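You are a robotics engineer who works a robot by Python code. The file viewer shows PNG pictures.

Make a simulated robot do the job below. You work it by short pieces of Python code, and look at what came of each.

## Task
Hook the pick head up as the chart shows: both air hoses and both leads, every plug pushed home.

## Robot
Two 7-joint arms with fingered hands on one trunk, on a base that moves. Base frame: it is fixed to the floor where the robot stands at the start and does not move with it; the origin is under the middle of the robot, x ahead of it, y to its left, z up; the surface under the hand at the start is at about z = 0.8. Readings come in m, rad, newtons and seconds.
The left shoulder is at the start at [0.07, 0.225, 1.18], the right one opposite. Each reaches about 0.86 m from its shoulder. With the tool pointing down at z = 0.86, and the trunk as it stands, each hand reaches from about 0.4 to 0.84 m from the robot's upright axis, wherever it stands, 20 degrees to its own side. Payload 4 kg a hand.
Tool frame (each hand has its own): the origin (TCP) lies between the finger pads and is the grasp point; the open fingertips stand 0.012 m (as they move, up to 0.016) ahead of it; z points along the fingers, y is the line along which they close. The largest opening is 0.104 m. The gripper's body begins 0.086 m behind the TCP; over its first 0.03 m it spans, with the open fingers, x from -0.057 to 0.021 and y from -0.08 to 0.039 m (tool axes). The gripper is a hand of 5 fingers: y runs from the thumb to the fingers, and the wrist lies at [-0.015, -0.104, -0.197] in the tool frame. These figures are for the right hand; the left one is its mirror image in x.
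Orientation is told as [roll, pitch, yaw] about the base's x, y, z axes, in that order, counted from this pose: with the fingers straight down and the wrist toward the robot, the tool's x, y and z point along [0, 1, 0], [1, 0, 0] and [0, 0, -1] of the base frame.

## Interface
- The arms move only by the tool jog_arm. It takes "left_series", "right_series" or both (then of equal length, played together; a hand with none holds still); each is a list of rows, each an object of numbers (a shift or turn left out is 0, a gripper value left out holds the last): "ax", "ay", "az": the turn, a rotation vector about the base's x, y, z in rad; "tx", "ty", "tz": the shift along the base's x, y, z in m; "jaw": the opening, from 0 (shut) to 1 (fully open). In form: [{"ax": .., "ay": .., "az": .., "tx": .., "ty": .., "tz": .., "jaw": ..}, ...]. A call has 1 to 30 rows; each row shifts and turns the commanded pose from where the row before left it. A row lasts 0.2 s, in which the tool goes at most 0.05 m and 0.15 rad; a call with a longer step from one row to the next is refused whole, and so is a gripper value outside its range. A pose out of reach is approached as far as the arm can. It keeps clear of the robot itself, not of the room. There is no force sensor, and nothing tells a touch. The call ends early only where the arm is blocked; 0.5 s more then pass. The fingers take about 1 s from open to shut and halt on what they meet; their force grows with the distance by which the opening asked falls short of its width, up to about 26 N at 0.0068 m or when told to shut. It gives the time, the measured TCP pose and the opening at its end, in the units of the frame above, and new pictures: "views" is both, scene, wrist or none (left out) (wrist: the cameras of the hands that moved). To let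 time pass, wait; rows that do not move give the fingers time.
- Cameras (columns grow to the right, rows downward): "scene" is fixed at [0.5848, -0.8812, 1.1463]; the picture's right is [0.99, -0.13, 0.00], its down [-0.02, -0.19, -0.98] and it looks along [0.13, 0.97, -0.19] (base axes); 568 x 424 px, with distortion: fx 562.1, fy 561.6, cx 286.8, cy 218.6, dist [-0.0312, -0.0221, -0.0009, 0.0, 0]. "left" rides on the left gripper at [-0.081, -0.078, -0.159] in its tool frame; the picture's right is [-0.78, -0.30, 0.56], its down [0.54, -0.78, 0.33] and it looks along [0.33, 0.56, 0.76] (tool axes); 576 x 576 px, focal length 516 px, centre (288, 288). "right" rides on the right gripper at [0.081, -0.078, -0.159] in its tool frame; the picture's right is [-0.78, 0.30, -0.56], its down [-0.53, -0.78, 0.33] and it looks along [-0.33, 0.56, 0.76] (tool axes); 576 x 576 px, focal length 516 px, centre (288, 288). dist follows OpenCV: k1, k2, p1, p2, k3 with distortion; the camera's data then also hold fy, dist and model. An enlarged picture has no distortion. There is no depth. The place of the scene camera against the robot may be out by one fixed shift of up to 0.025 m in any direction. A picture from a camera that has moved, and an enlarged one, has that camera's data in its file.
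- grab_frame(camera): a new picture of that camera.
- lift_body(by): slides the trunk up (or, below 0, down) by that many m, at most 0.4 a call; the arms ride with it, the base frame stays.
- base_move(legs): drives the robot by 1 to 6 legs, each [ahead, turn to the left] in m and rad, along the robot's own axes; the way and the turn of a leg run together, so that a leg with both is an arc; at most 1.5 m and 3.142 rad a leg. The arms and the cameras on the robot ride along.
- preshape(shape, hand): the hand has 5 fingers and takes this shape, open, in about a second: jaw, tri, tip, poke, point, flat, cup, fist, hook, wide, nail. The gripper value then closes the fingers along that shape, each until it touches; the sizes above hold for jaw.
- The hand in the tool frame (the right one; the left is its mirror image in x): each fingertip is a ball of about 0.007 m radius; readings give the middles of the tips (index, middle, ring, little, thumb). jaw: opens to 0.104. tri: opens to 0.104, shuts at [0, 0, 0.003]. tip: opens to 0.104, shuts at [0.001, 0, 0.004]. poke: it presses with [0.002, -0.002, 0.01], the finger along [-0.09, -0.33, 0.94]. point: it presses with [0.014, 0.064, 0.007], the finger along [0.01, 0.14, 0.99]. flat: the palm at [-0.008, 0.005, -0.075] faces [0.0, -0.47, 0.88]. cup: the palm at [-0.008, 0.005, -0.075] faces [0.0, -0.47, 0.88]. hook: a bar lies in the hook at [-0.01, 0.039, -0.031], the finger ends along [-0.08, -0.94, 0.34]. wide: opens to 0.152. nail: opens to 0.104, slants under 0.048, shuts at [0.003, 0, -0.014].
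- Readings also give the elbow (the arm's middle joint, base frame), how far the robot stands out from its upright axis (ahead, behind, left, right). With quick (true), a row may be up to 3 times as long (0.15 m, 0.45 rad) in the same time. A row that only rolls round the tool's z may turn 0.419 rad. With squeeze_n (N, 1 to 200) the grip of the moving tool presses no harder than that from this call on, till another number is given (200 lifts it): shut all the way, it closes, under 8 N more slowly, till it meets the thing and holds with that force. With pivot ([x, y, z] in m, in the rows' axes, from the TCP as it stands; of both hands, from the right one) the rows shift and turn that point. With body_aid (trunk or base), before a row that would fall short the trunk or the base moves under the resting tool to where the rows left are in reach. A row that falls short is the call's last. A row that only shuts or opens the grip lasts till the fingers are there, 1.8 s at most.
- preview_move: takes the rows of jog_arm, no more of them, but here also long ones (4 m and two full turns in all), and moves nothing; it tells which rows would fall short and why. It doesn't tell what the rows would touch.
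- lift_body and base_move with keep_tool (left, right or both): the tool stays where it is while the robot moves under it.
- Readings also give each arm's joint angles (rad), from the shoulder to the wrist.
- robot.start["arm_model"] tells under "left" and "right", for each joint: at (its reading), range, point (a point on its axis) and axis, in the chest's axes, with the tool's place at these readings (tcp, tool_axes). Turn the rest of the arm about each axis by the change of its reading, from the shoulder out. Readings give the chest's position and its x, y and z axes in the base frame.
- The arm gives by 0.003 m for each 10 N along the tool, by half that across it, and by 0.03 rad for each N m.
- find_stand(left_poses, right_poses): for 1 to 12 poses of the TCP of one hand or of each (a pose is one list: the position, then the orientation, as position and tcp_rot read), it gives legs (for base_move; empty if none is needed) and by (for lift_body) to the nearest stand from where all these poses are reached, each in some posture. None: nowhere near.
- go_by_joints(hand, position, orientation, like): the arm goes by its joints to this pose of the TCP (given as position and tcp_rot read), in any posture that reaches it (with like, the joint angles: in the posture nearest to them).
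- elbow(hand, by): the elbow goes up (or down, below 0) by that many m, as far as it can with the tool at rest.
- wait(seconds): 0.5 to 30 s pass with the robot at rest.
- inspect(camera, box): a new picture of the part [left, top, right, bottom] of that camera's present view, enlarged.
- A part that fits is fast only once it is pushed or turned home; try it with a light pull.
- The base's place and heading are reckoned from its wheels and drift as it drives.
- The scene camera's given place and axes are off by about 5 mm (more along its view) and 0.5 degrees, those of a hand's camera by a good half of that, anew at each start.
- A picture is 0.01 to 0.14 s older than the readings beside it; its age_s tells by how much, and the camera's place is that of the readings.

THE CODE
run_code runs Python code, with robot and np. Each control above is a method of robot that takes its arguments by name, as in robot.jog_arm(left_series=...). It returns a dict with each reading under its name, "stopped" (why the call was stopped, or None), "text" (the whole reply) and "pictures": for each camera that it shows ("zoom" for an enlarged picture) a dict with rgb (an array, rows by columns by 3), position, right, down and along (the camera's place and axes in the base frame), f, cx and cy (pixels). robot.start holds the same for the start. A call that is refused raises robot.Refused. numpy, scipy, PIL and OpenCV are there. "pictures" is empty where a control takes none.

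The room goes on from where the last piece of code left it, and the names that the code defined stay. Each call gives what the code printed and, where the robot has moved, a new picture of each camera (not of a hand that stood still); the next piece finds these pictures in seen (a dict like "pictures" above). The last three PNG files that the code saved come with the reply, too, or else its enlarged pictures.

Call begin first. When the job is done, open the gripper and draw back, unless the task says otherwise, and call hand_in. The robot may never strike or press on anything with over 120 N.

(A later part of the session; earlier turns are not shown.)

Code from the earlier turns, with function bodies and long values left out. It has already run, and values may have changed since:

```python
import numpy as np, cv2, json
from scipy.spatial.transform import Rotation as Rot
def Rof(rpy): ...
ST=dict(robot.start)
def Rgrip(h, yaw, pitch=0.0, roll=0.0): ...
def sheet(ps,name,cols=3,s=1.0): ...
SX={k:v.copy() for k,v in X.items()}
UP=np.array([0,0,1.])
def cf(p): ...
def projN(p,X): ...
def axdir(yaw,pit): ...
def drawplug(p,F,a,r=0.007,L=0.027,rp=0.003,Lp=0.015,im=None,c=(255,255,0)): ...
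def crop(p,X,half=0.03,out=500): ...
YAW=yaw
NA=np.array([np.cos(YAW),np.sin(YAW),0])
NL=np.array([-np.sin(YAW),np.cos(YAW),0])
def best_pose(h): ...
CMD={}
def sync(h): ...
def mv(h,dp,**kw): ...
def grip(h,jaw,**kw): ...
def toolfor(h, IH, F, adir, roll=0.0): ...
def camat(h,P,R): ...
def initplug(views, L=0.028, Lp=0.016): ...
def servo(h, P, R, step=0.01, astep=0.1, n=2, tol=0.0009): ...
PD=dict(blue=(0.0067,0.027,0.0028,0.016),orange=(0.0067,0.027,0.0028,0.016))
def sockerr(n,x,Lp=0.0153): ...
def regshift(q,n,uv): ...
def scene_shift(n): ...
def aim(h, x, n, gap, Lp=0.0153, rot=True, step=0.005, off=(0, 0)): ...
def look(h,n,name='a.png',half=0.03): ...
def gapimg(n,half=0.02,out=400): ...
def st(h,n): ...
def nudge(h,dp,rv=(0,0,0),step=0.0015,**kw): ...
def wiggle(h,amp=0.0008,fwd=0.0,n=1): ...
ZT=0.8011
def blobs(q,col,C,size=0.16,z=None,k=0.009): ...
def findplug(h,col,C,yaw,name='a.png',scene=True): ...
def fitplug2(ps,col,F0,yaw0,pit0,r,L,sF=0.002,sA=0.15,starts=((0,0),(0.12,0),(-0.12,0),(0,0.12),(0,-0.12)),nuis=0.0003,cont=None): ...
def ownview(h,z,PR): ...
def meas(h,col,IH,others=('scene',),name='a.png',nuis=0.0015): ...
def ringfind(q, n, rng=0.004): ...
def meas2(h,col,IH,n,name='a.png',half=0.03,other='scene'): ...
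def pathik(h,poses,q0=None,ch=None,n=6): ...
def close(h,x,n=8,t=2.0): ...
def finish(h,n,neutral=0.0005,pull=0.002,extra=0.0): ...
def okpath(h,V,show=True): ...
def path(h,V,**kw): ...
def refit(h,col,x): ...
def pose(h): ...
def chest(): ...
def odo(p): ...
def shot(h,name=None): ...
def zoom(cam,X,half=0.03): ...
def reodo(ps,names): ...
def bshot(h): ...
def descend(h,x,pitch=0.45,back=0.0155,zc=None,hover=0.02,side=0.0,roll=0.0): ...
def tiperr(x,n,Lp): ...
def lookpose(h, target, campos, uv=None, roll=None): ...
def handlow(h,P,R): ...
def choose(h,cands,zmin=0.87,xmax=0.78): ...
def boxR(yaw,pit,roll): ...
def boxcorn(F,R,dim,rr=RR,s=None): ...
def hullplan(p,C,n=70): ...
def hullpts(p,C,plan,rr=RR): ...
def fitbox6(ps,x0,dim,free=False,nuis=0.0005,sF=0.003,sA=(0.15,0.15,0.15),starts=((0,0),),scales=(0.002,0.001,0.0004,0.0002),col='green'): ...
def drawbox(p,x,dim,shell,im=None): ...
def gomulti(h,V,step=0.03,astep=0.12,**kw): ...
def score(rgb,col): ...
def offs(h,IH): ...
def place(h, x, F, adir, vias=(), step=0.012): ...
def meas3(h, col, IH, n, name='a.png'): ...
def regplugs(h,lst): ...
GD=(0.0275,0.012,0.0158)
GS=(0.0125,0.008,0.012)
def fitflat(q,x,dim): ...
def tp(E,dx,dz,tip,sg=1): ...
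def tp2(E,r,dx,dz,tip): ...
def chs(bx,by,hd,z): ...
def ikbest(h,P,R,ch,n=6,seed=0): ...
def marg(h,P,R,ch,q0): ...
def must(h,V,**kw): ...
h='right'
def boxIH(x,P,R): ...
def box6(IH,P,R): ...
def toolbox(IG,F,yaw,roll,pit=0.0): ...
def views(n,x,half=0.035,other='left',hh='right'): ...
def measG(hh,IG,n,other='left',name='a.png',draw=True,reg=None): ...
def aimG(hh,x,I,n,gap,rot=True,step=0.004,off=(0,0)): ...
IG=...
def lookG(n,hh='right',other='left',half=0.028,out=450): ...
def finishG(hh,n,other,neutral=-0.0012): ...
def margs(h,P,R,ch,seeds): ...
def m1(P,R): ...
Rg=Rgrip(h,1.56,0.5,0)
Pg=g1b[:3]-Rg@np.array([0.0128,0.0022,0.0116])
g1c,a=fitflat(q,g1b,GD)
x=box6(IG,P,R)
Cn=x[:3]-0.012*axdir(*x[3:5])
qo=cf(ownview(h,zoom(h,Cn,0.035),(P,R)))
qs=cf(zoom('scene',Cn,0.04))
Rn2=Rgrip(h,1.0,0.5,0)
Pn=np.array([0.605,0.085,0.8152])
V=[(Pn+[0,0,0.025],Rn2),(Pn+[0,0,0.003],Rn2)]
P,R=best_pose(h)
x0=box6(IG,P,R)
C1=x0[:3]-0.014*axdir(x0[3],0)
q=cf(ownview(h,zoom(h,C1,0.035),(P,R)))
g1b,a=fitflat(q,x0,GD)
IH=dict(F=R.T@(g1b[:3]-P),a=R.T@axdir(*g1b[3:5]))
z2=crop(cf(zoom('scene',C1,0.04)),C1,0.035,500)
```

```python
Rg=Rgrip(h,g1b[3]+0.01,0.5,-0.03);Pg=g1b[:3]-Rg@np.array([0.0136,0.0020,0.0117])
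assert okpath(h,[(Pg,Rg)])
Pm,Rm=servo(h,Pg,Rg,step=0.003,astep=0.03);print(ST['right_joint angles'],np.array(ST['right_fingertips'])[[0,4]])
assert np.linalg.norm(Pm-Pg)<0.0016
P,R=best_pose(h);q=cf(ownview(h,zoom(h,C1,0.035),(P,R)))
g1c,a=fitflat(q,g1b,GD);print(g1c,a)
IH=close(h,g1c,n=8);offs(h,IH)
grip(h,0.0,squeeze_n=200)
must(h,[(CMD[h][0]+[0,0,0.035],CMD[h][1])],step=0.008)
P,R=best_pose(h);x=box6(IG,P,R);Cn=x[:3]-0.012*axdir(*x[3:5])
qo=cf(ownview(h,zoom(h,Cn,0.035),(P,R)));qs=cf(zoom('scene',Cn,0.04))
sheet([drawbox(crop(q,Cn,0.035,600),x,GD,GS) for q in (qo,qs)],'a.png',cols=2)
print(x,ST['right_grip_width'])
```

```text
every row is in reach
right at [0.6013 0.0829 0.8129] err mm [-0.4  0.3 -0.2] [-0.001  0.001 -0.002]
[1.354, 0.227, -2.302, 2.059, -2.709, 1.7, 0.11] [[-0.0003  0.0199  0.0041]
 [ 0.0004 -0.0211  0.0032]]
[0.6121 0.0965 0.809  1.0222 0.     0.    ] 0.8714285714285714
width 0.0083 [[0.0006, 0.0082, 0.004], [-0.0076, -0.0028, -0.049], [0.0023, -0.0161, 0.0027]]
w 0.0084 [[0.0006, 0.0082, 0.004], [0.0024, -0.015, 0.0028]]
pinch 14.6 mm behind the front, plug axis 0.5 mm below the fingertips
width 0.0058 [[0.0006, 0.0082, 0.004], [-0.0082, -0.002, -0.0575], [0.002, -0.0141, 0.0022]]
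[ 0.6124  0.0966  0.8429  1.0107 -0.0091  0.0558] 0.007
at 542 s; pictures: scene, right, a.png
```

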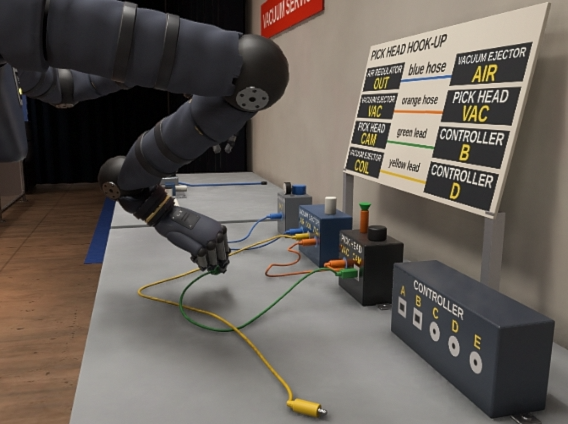

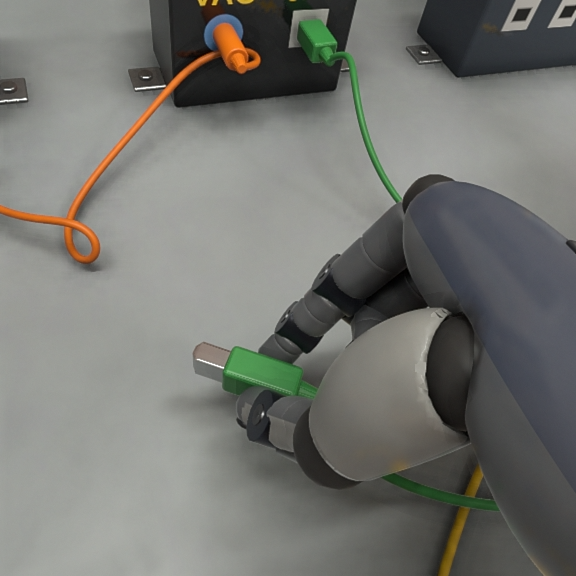

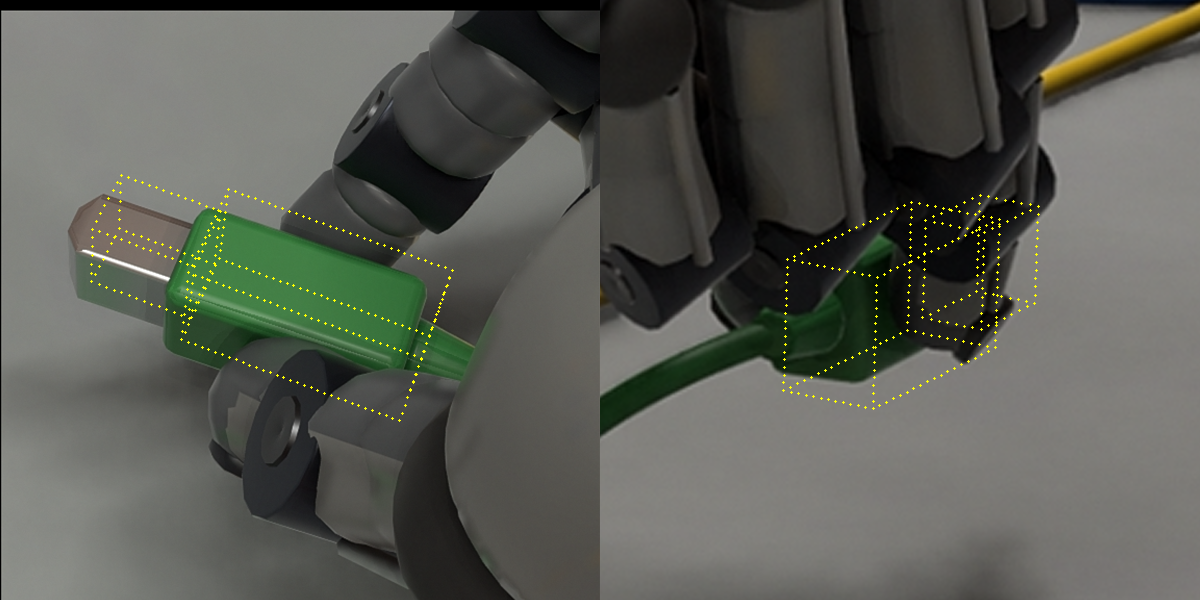

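```python
IG1=dict(F=IG['F']+[0.002,-0.0035,0.0005],R=IG['R']@Rot.from_rotvec([-0.05,0,0]).as_matrix(),a=IG['a'].copy())
VB=[toolbox(IG1,[0.64,0.03,0.885],0.85,0.3),toolbox(IG1,[0.70,-0.09,0.895],0.5,0.95),toolbox(IG1,SX['B']-0.07*NA+0.03*UP,YAW,np.pi/2)]
VB2=[toolbox(IG1,SX['B']-0.03*NA,YAW,np.pi/2),toolbox(IG1,SX['B']+0.008*NA,YAW,np.pi/2)]
pathik(h,VB+VB2);assert okpath(h,VB+VB2)
r=gomulti(h,VB,step=0.012,astep=0.07);assert not r.get('stopped')
print(ST['right_joint angles'],ST['right_elbow'],ST['right_grip_width'])
must('left',[(np.array([0.68,0.25,1.02]),Rof([0,0,-0.3])),(np.array([0.72,0.0,0.97]),Rof([0,0,-0.62]))])
```

```text
[0.63  0.014 0.887] [ 1.57  0.68 -2.21  2.34 -2.58  1.45  0.06] 0.0 [ 0.64 -0.28  1.21]
[ 0.686 -0.102  0.895] [ 1.7   1.4  -2.27  2.18 -2.11  0.66 -0.38] 0.0 [ 0.51 -0.46  1.22]
[ 0.773 -0.218  0.879] [ 1.34  1.48 -2.12  1.6  -0.06  0.5  -2.07] 0.0 [ 0.48 -0.48  1.21]
[ 0.813 -0.213  0.849] [ 1.24  1.32 -2.08  1.39  0.1   0.56 -2.17] 0.0 [ 0.52 -0.45  1.18]
[ 0.85  -0.208  0.849] [ 1.25  1.22 -2.08  1.23  0.11  0.63 -2.11] 0.0 [ 0.54 -0.43  1.18]
every row is in reach
[1.239, 1.482, -2.019, 1.595, -0.066, 0.492, -2.063] [0.4799, -0.48, 1.2035] 0.0078
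at 553 s; pictures: scene, right, left
```

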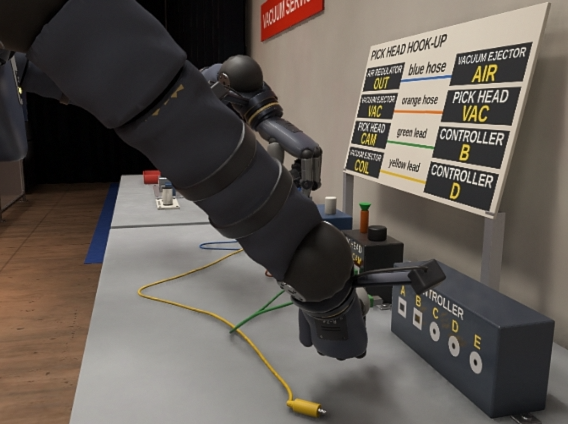

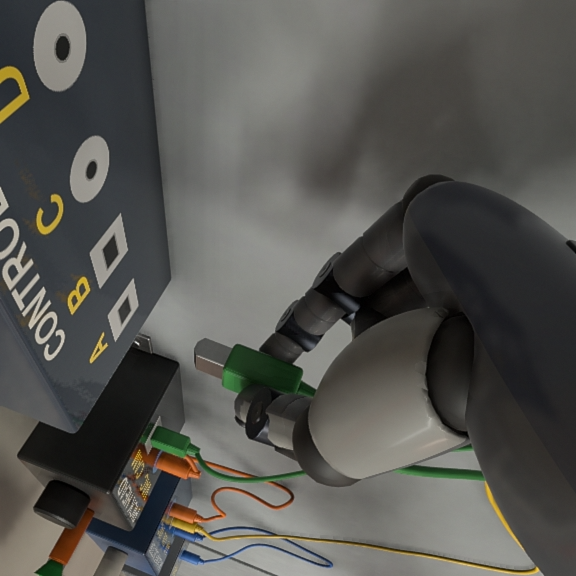

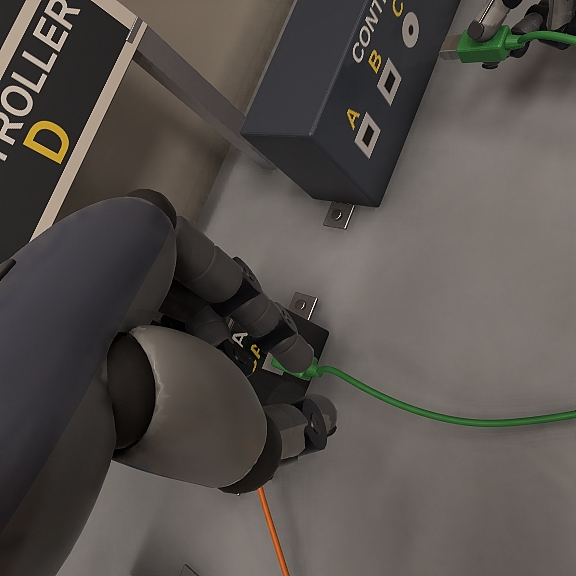

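```python
must(h,[toolbox(IG1,SX['B']-0.035*NA+0.007*UP,YAW,np.pi/2)],step=0.012)
IG1,x,sh,qq=measG(h,IG1,'B')
print(box6(IG1,np.zeros(3),Rgrip(h,0,0.5,0)))
```

```text
shift [0.6 1.7 3.5] 1.0 shift [ 0.1 -0.3  0.3] 1.0 
good 0.62 tip along,left,up [-19.53   1.97   7.39] yaw,pitch,roll [-0.005  0.001  0.026] F [0.0143 0.0001 0.0122] w 0.0078
[ 0.0184 -0.0001 -0.0039 -0.0289 -0.0043  0.0667]
at 554 s; pictures: scene, right, a.png
```

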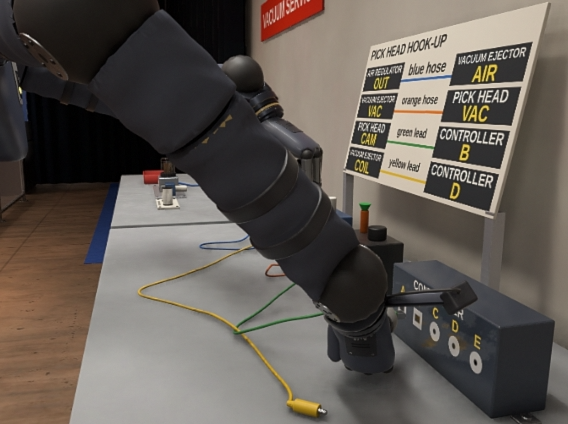

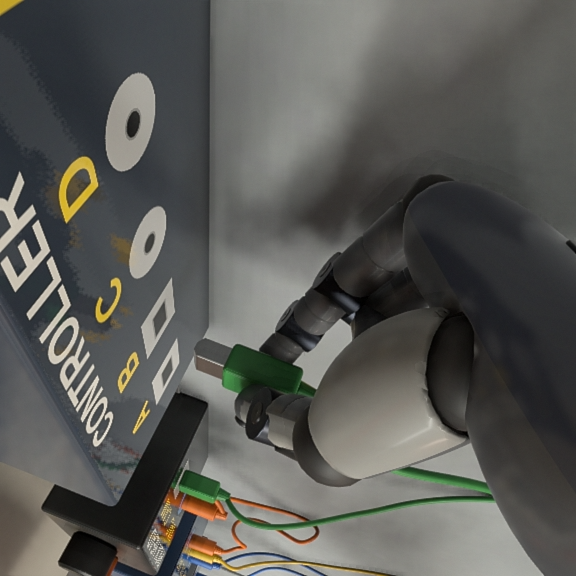

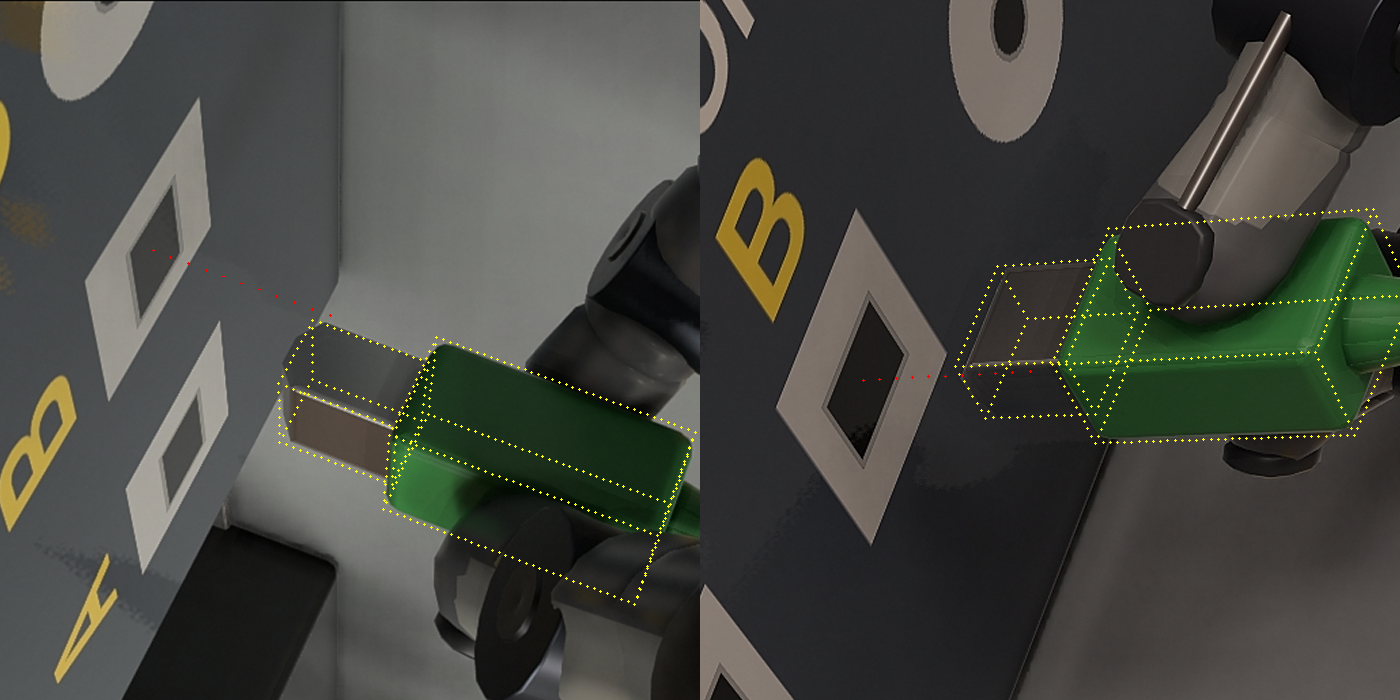

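```python
aimG(h,x,IG1,'B',0.005)
IG1,x,sh,qq=measG(h,IG1,'B');st(h,'B')
REG=[s.copy() for s in sh]
cq=camat(h,*best_pose(h));d=cq['position']-SX['B'];print('cam',d@NA,d@NL,cq['position'][2])
```

```text
shift [-0.1  1.3  2.5] 0.98 shift [ 0.1 -0.4  0.3] 0.89 
good 0.67 tip along,left,up [-5.04 -1.46  0.49] yaw,pitch,roll [ 0.001  0.007 -0.003] F [ 0.0143 -0.0001  0.012 ] w 0.0078
tcp [-35.8  -6.3  -2.5] cmd-meas [-2.7  1.2 -0.2] [ 0.984  1.5   -0.967] w 0.0078
cam -0.04715333574672154 -0.1776889098238687 0.9392001171480273
at 555 s; pictures: scene, right, a.png
```

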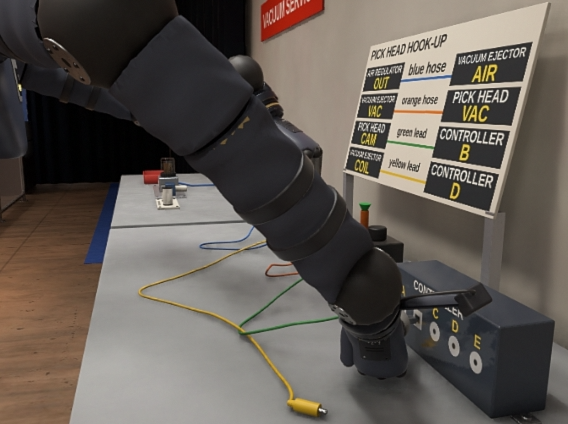

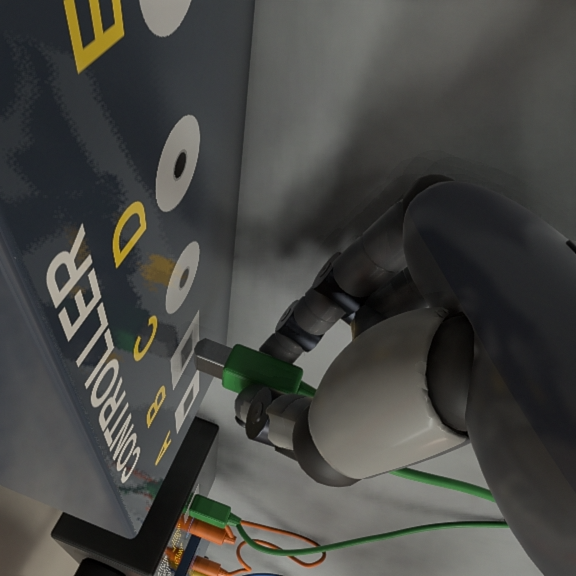

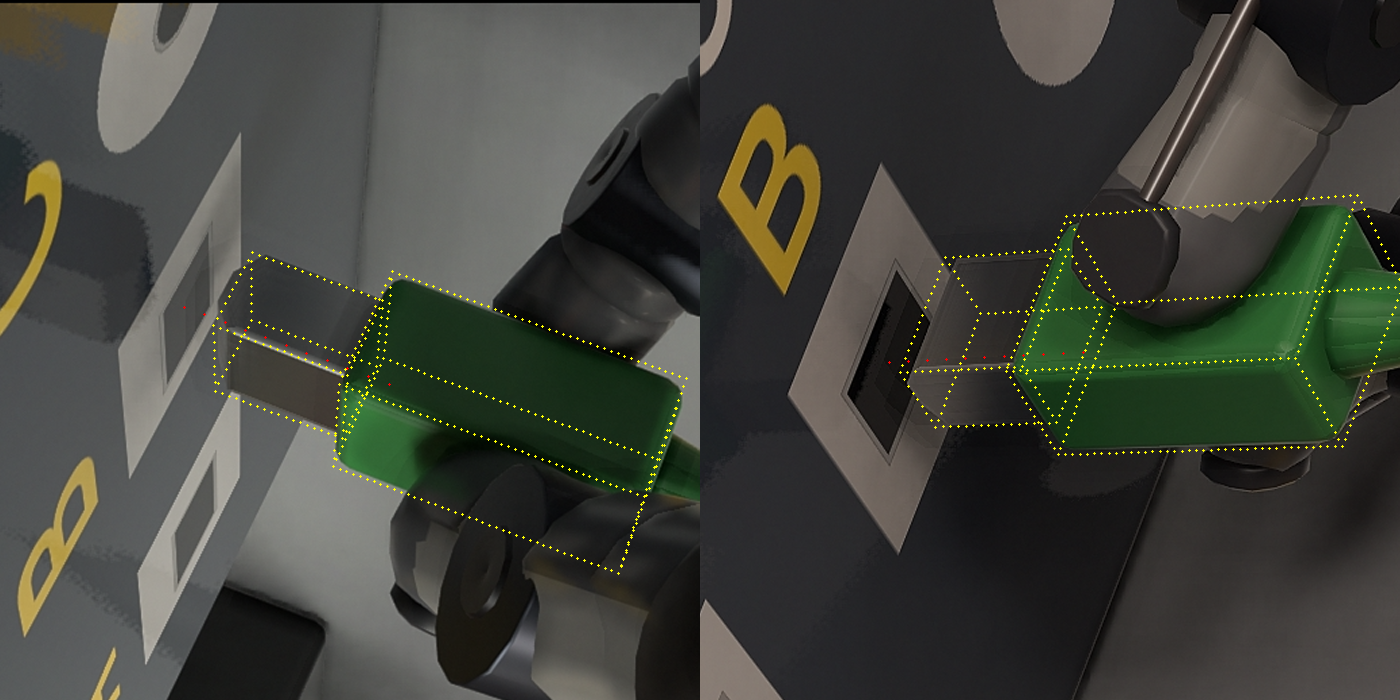

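```python
e=tiperr(x,'B',GS[0])
for k in range(3):
    nudge(h,-0.85*(e[1]*NL+e[2]*UP)+(-0.003-e[0])*NA)
    IG1,x,sh,qq=measG(h,IG1,'B',draw=False,reg=[None,REG[1]]);e=tiperr(x,'B',GS[0]);REG[0]=sh[0]
    if abs(e[1])<0.0008 and abs(e[2])<0.0008: break
else: raise SystemExit
nudge(h,-0.7*(e[1]*NL+e[2]*UP)+0.0005*NA);st(h,'B')
nudge(h,(0.004-e[0])*NA)
IG2,x,sh,qq=measG(h,IG1,'B',reg=REG);st(h,'B')
```

```text
shift [-0.1  1.4  2.8] 0.94 shift [ 0.1 -0.4  0.3] None 
good 0.67 tip along,left,up [-3.46 -0.62  0.05] yaw,pitch,roll [ 0.     0.002 -0.003] F [ 0.0143 -0.0001  0.0119] w 0.0078
tcp [-34.8  -5.1  -3.6] cmd-meas [-1.2  1.6  0.5] [ 0.975  1.499 -0.977] w 0.0078
shift [-0.1  1.4  2.8] None shift [ 0.1 -0.4  0.3] None 
good 0.59 tip along,left,up [1.38 0.91 0.64] yaw,pitch,roll [ 0.006  0.027 -0.015] F [ 0.0136 -0.0002  0.0114] w 0.0071
tcp [-28.6  -4.1  -3.1] cmd-meas [ 0.1  0.6 -0.1] [ 0.954  1.5   -0.996] w 0.0071
at 558 s; pictures: scene, right, a.png
```

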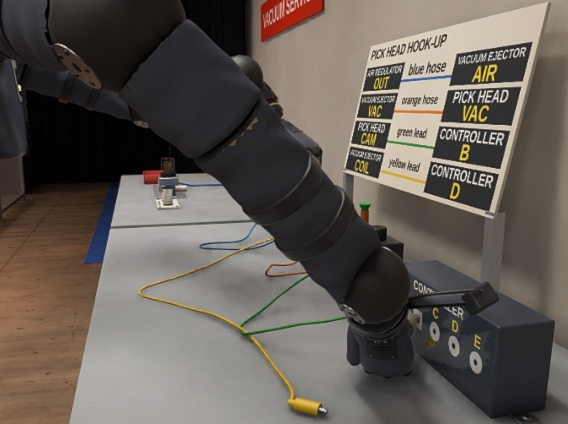

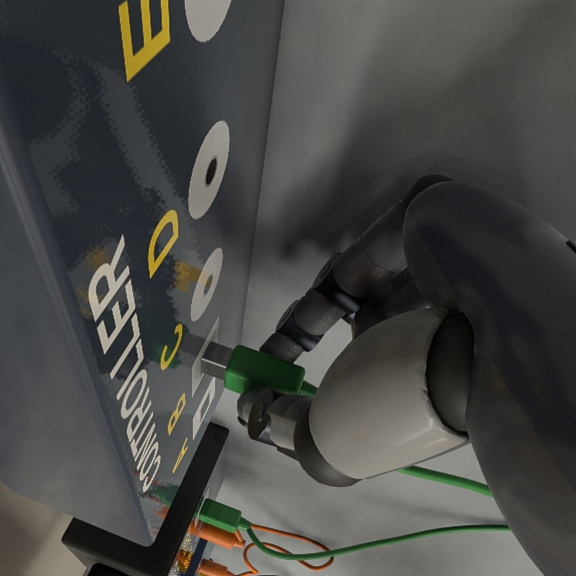

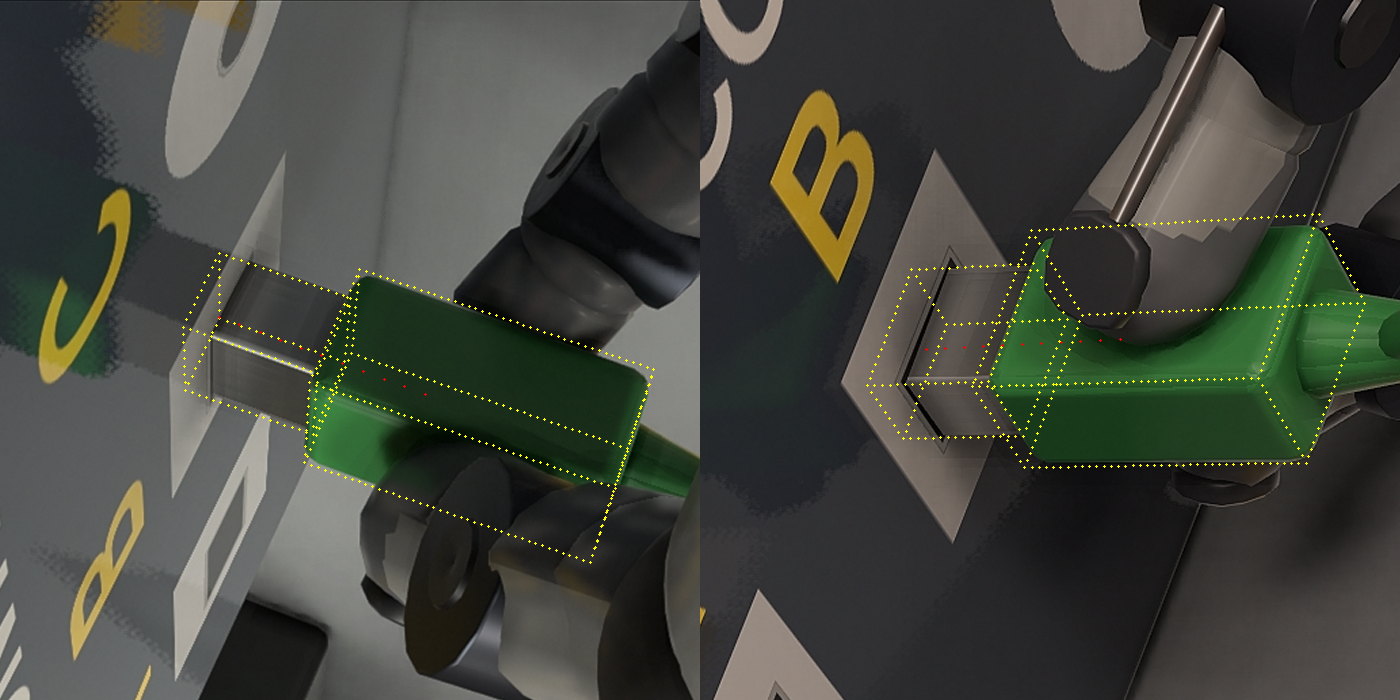

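```python
ims=[]
for k in range(2):
    wiggle(h,0.0005,0.003);st(h,'B');ims+=lookG('B')
sheet(ims,'a.png',cols=2)
```

```text
tcp [-27.   -4.7  -2.9] cmd-meas [ 1.5  1.2 -0.2] [ 0.918  1.502 -1.031] w 0.0045
tcp [-24.6  -5.1  -4.1] cmd-meas [2.1 1.6 1. ] [ 0.915  1.5   -1.033] w 0.0045
at 562 s; pictures: scene, right, a.png
```

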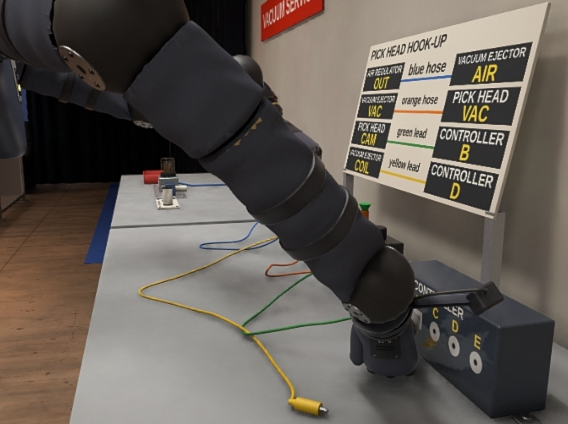

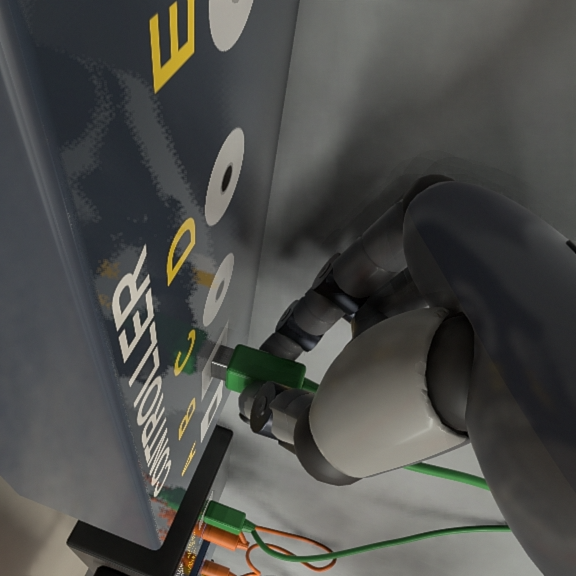

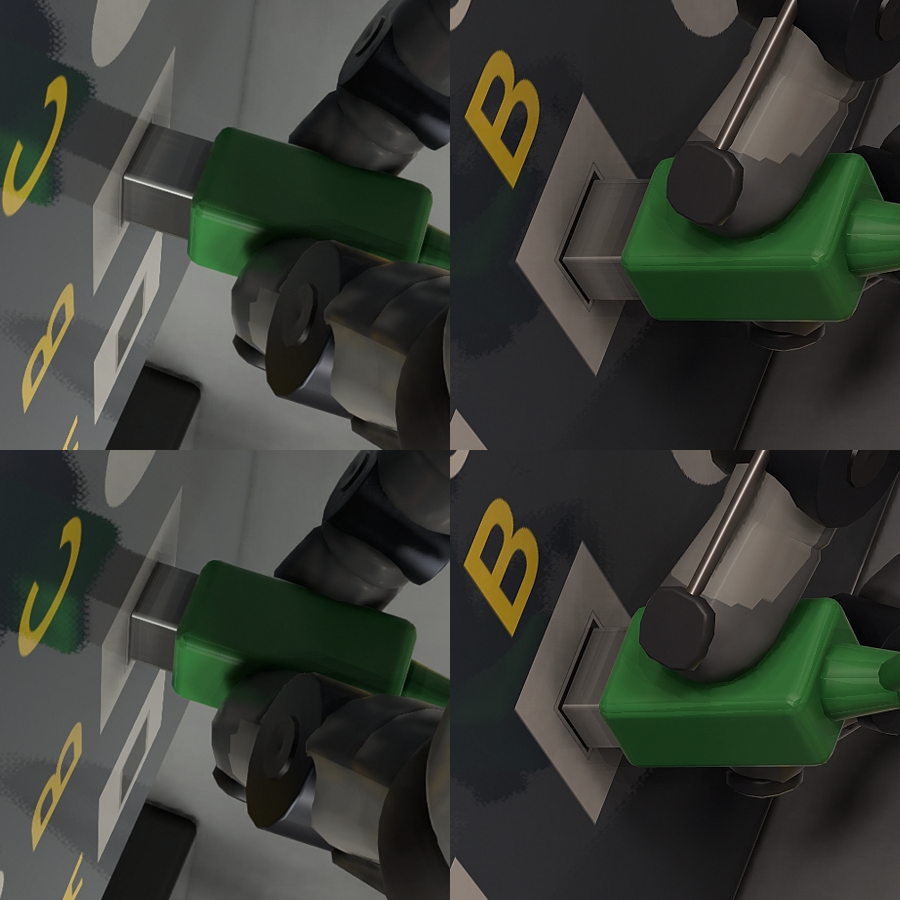

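```python
ims=[]
for amp,f in ((0.0007,0.003),(0.0009,0.003)):
    wiggle(h,amp,f);st(h,'B');ims+=lookG('B')
sheet(ims,'a.png',cols=2)
```

```text
tcp [-22.5  -4.8  -2.6] cmd-meas [ 2.9  1.3 -0.5] [ 0.93   1.502 -1.017] w 0.0045
tcp [-22.   -5.2  -3.3] cmd-meas [5.4 1.7 0.1] [ 0.906  1.501 -1.038] w 0.0045
at 567 s; pictures: scene, a.png
```

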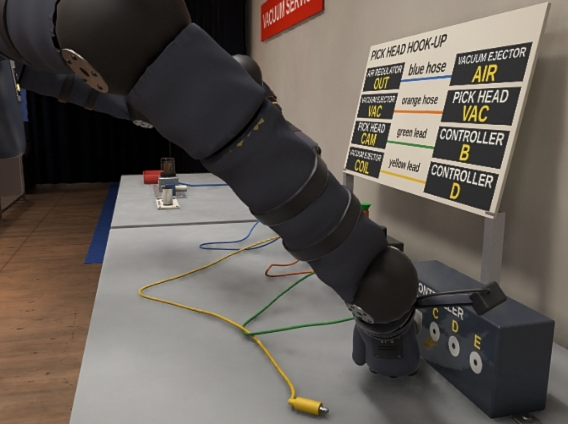

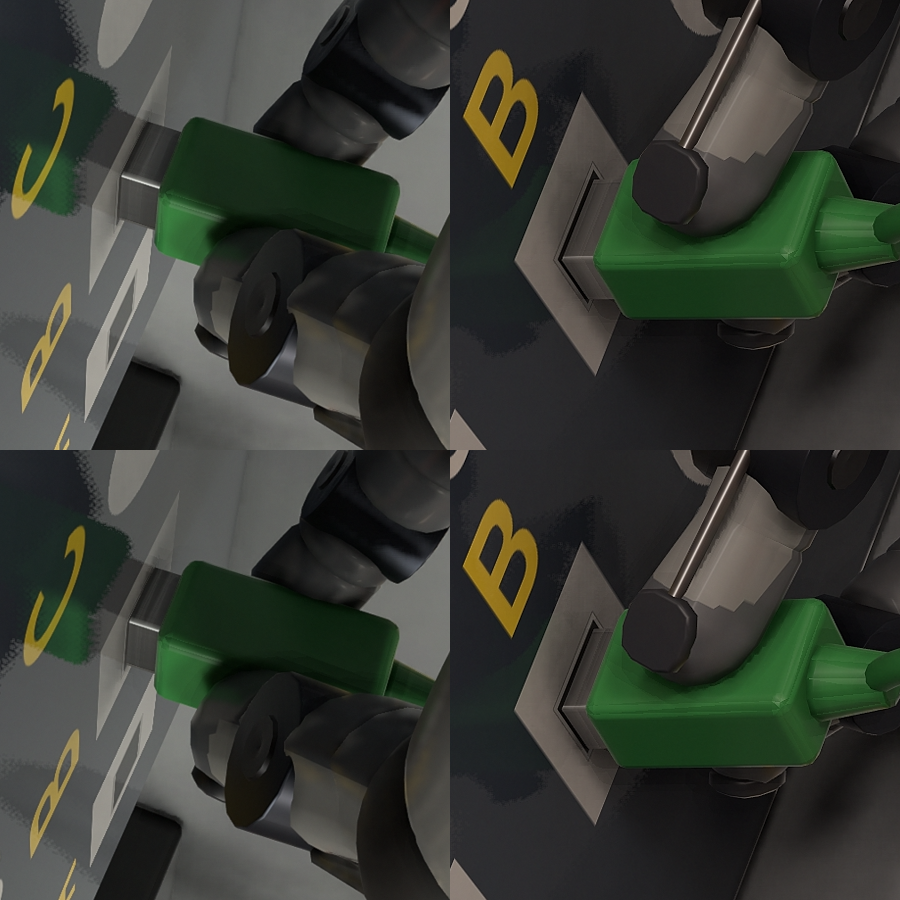

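```python
ims=[]
for amp,f in ((0.0009,0.002),(0.0009,0.002)):
    wiggle(h,amp,f);st(h,'B');ims+=lookG('B')
sheet(ims,'a.png',cols=2)
```

```text
tcp [-18.6  -4.9  -3.1] cmd-meas [ 4.   1.5 -0. ] [ 0.938  1.501 -1.005] w 0.0045
tcp [-18.2  -4.9  -3.2] cmd-meas [5.7 1.4 0.1] [ 0.939  1.502 -1.005] w 0.0045
at 571 s; pictures: scene, right, a.png
```

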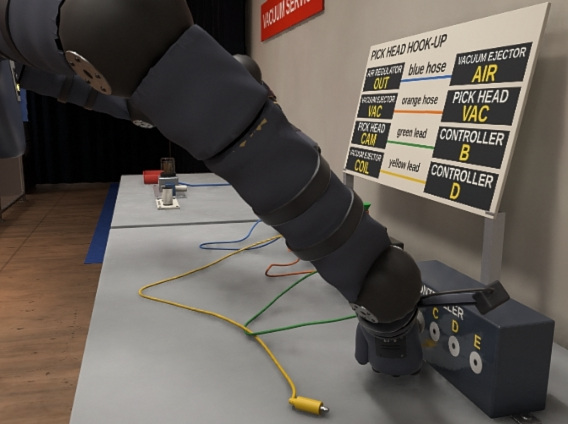

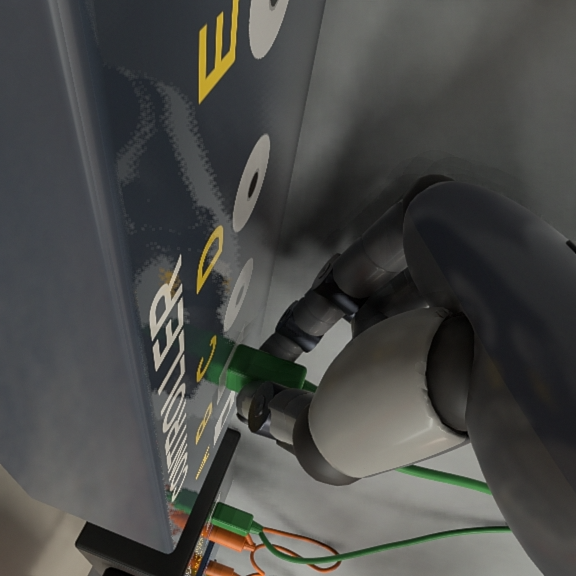

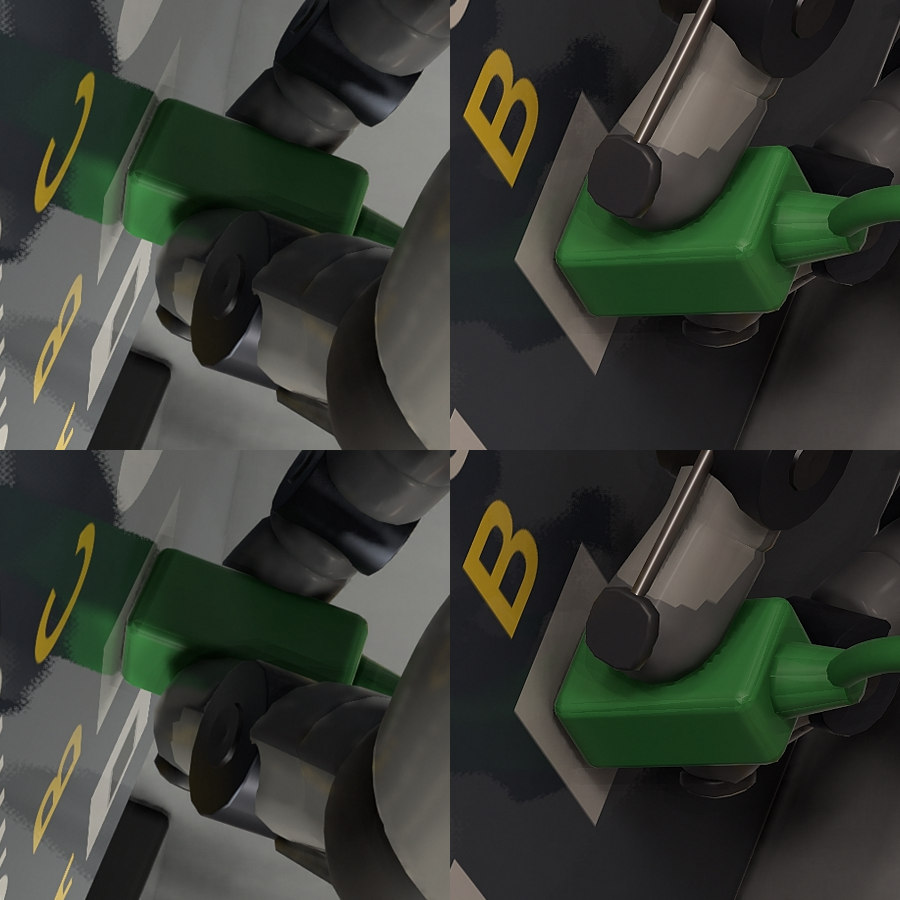

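```python
finishG(h,'B','left',neutral=-0.0017)
must(h,[(CMD[h][0]-0.03*NA-0.02*NL+0.02*UP,CMD[h][1]),(CMD[h][0]-0.07*NA-0.03*NL+0.09*UP,CMD[h][1])],step=0.02)
print(CMD[h][0],ST['right_joint angles'])
```

```text
tcp [-19.9  -4.5  -2.3] cmd-meas [-1.   1.1 -0.9] [ 0.965  1.5   -0.986] w 0.0045
tcp [-19.7  -4.   -3.3] cmd-meas [-3.7  0.5  0.1] [ 0.96   1.498 -0.992] w 0.0049
width 0.0194 [[-0.0007, 0.0174, 0.0041], [-0.0092, -0.0039, -0.0511], [0.001, -0.0176, 0.0029]]
[ 0.7596 -0.2751  0.9392] [1.25, 1.691, -1.859, 1.651, -0.382, 0.66, -1.794]
at 580 s; pictures: scene, right, a.png
```

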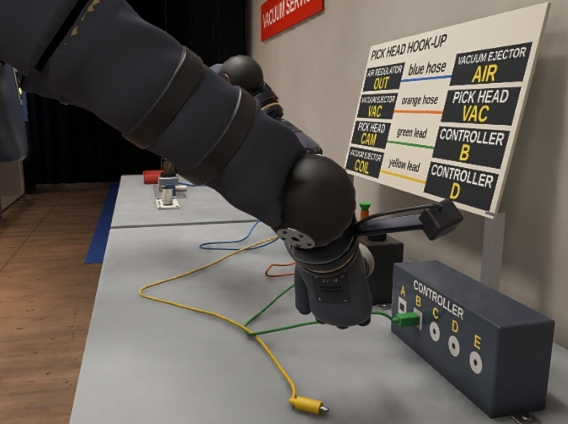

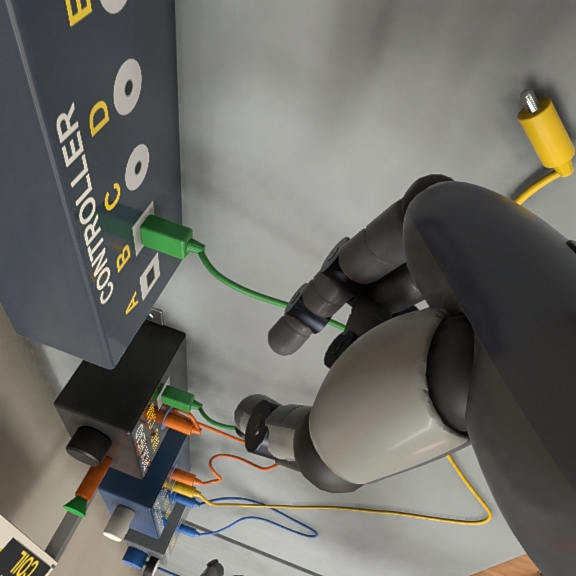

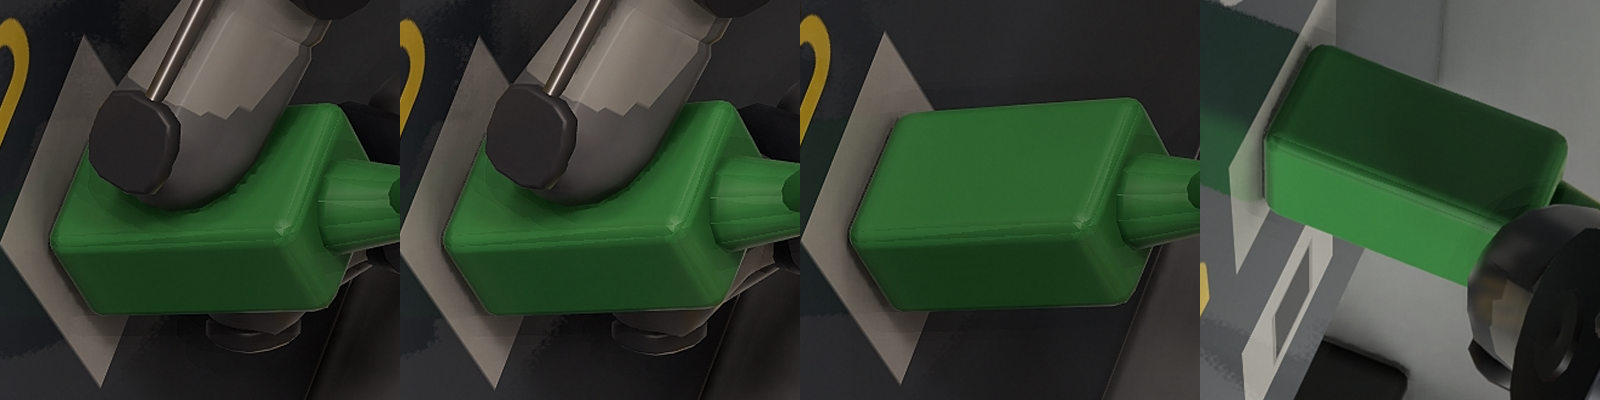

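```python
must('left',[(np.array([0.66,0.22,1.02]),Rof([0,0,-0.3]))])
Ry=Rgrip(h,-0.55,0.4,0)
V=[(np.array([0.73,-0.27,0.95]),Rgrip(h,-0.1,0.45,0.8)),(np.array([0.69,-0.30,0.92]),Rgrip(h,-0.5,0.4,0.0)),(np.array([0.672,-0.31,0.86]),Ry)]
pathik(h,V)
must(h,V,step=0.03,astep=0.1)
grip(h,0.25)
print(ST['right_joint angles'])
y2=findplug(h,'yellow',np.array([0.69,-0.335]),-0.6,scene=False)
```

```text
[ 0.73 -0.27  0.95] [ 1.06  1.76 -1.42  2.17 -1.96  0.95 -0.25] 0.0 [ 0.41 -0.5   1.25]
[ 0.69 -0.3   0.92] [ 1.3   1.26 -1.71  2.08 -2.08  1.98  0.27] 0.0 [ 0.54 -0.43  1.19]
[ 0.672 -0.31   0.86 ] [ 1.18  1.23 -1.77  2.02 -2.14  1.85  0.37] 0.0 [ 0.54 -0.43  1.17]
width 0.025 [[0.0, 0.0202, 0.0046], [-0.0085, -0.0039, -0.0468], [0.0003, -0.0211, 0.003]]
[1.068, 1.23, -1.635, 2.018, -2.18, 1.89, 0.346]
[(array([ 0.6915, -0.3299]), np.float64(2.563217987619255), 463.52000000000004)]
flat [ 0.7041 -0.3383  0.8079 -0.5949 -0.0003] 0.8679245283018868
at 588 s; pictures: scene, right, left, a.png
```

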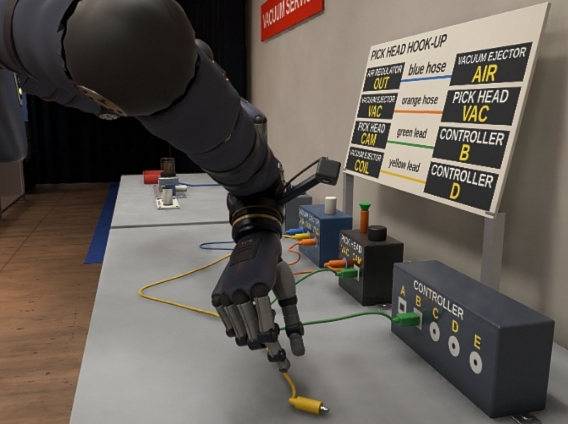

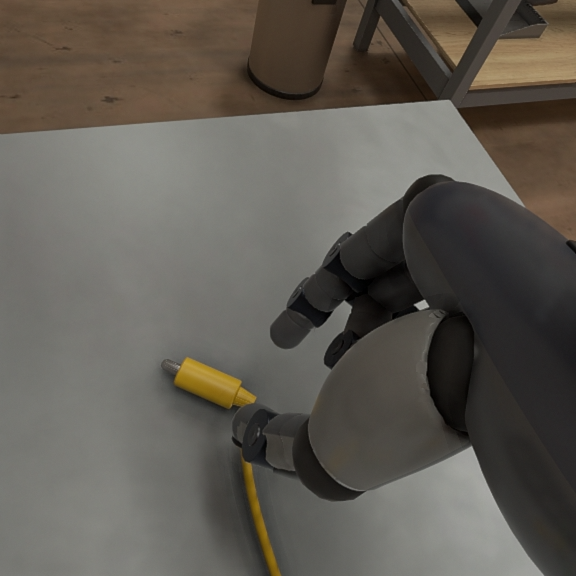

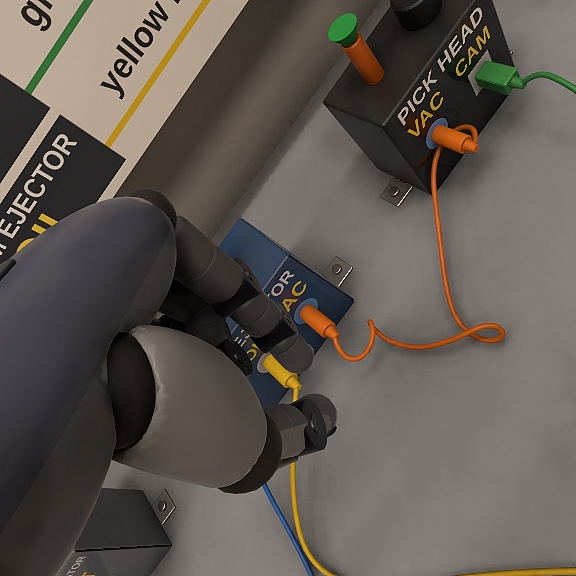

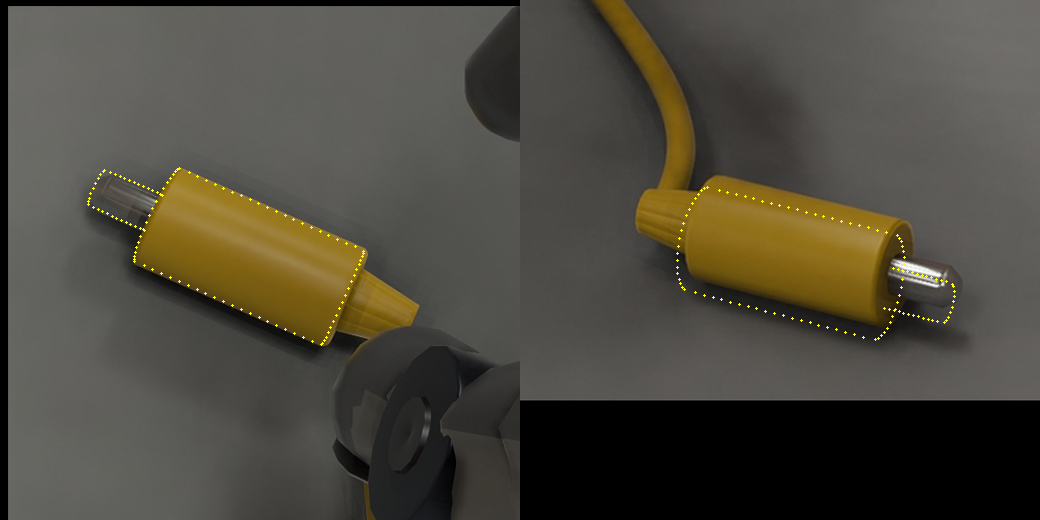

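```python
I0=dict(F=np.array([0.0135,-0.001,0.0118]),a=np.array([np.cos(0.45),0,np.sin(0.45)]))
FB=SX['B']-0.014*NA+0.0128*UP
Vchk=[toolfor(h,I0,[0.76,-0.27,0.86],axdir(-0.15,0)),toolfor(h,I0,FB+0.012*UP-0.012*NA,NA),toolfor(h,I0,FB,NA),toolfor(h,I0,SX['D']-0.02*NA+0.02*UP,NA),toolfor(h,I0,SX['D']+0.008*NA,NA)]
pathik(h,Vchk);assert okpath(h,Vchk)
Cn,Pg,Rg=descend(h,y2,pitch=0.45,back=0.0155,zc=ZT+0.0058)
IY=close(h,y2,n=6);offs(h,IY)
IY['F'][1]=np.array(ST['right_fingertips'])[[0,4],1].mean()
V=[(CMD[h][0]+[0,0,0.02],CMD[h][1]),toolfor(h,IY,[0.76,-0.27,0.865],axdir(-0.15,0)),toolfor(h,IY,FB+0.012*UP-0.012*NA,NA)]
r=gomulti(h,V,step=0.02,astep=0.1);assert not r.get('stopped')
def measY(hh,IH,n,tgt=None,other='scene',name='a.png',reg=None,half=0.03):
    r,L,rp,Lp=PD['yellow'];P,R=best_pose(hh);F=P+R@IH['F'];a=R@IH['a']
    mid=(F-0.012*a+SX[n])/2;hf=max(0.034,np.linalg.norm(mid-SX[n])+0.016)
    qo=cf(ownview(hh,zoom(hh,mid,hf),(P,R)))
    qs=cf(zoom('scene',mid,0.035)) if other=='scene' else cf(ownview(other,zoom(other,mid,hf),best_pose(other)))
    sh=[]
    for k,q in enumerate((qo,qs)):
        o=ringfind(q,n,0.005) if reg is None or reg[k] is None else None
        s=regshift(q,n,o[0]) if o else (reg[k] if reg is not None and reg[k] is not None else (scene_shift(n) if k==1 and other=='scene' else np.zeros(3)))
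        q['position']=q['position']+s;sh.append(s);print('shift',(s*1000).round(1),o and round(o[1],2),end=' ')
    P=P+sh[0]
    x,g=fitplug2([qo,qs],'yellow',F+sh[0],np.arctan2(a[1],a[0]),np.arcsin(a[2]),r,L,nuis=0.0001)
    a=axdir(*x[3:5]);I=dict(F=R.T@(x[:3]-P),a=R.T@a)
    print('\ngood',round(g,2),I,'w',ST[hh+'_grip_width']);sockerr(tgt or n,x,Lp);offs(hh,I)
    ims=[]
    for q in (qo,qs):
        c=crop(q,mid,max(half,hf*0.9),640);im=drawplug(c,x[:3],a,r,L,rp,Lp)
        for u,v in projN(c,SX[tgt or n]-np.linspace(0,0.02,11)[:,None]*NA): cv2.circle(im,(int(round(u)),int(round(v))),1,(255,0,0),-1)
        ims.append(im)
    sheet(ims,name,cols=2)
    return I,x,sh
IY2,x,sh=measY(h,IY,'B')
```

```text
[ 0.743 -0.268  0.865] [ 1.14  1.15 -1.69  1.97 -2.42  1.8   0.04] 0.0 [ 0.56 -0.41  1.16]
[ 0.817 -0.21   0.881] [ 1.23  1.03 -1.69  1.82 -2.49  1.67 -0.25] 0.0 [ 0.58 -0.38  1.16]
[ 0.829 -0.209  0.869] [ 1.22  1.   -1.7   1.76 -2.5   1.63 -0.26] 0.0 [ 0.59 -0.37  1.16]
[ 0.834 -0.299  0.876] [ 1.22  1.22 -1.71  1.77 -2.52  1.47 -0.38] 0.0 [ 0.55 -0.43  1.18]
[ 0.862 -0.296  0.856] [ 1.2   1.13 -1.71  1.62 -2.52  1.41 -0.4 ] 0.0 [ 0.56 -0.41  1.17]
every row is in reach
right at [ 0.6905 -0.3282  0.8307] err mm [-0.5 -0.6 -0.6] [-0.002 -0.002  0.003]
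down err [-0.5 -1.4 -2.5]
width 0.0124 [[-0.0004, 0.0137, 0.0039], [-0.0085, -0.0039, -0.0468], [0.0014, -0.0162, 0.0043]]
w 0.0072 [[0.0012, 0.0113, 0.004], [0.0016, -0.0137, 0.0027]]
pinch 14.9 mm behind the front, plug axis 1.6 mm below the fingertips
shift [ 1.   1.8 -0.5] 0.73 shift [-0.4  0.2  0.1] 0.78 
good 0.58 {'F': array([0.0134, 0.0006, 0.0115]), 'a': array([ 0.8961, -0.0085,  0.4437])} w 0.0079
tip from B along,left,up mm [-14.14   1.35  23.6 ] yaw,pitch 0.005 -0.006
pinch 14.6 mm behind the front, plug axis 1.5 mm below the fingertips
at 597 s; pictures: scene, right, a.png
```

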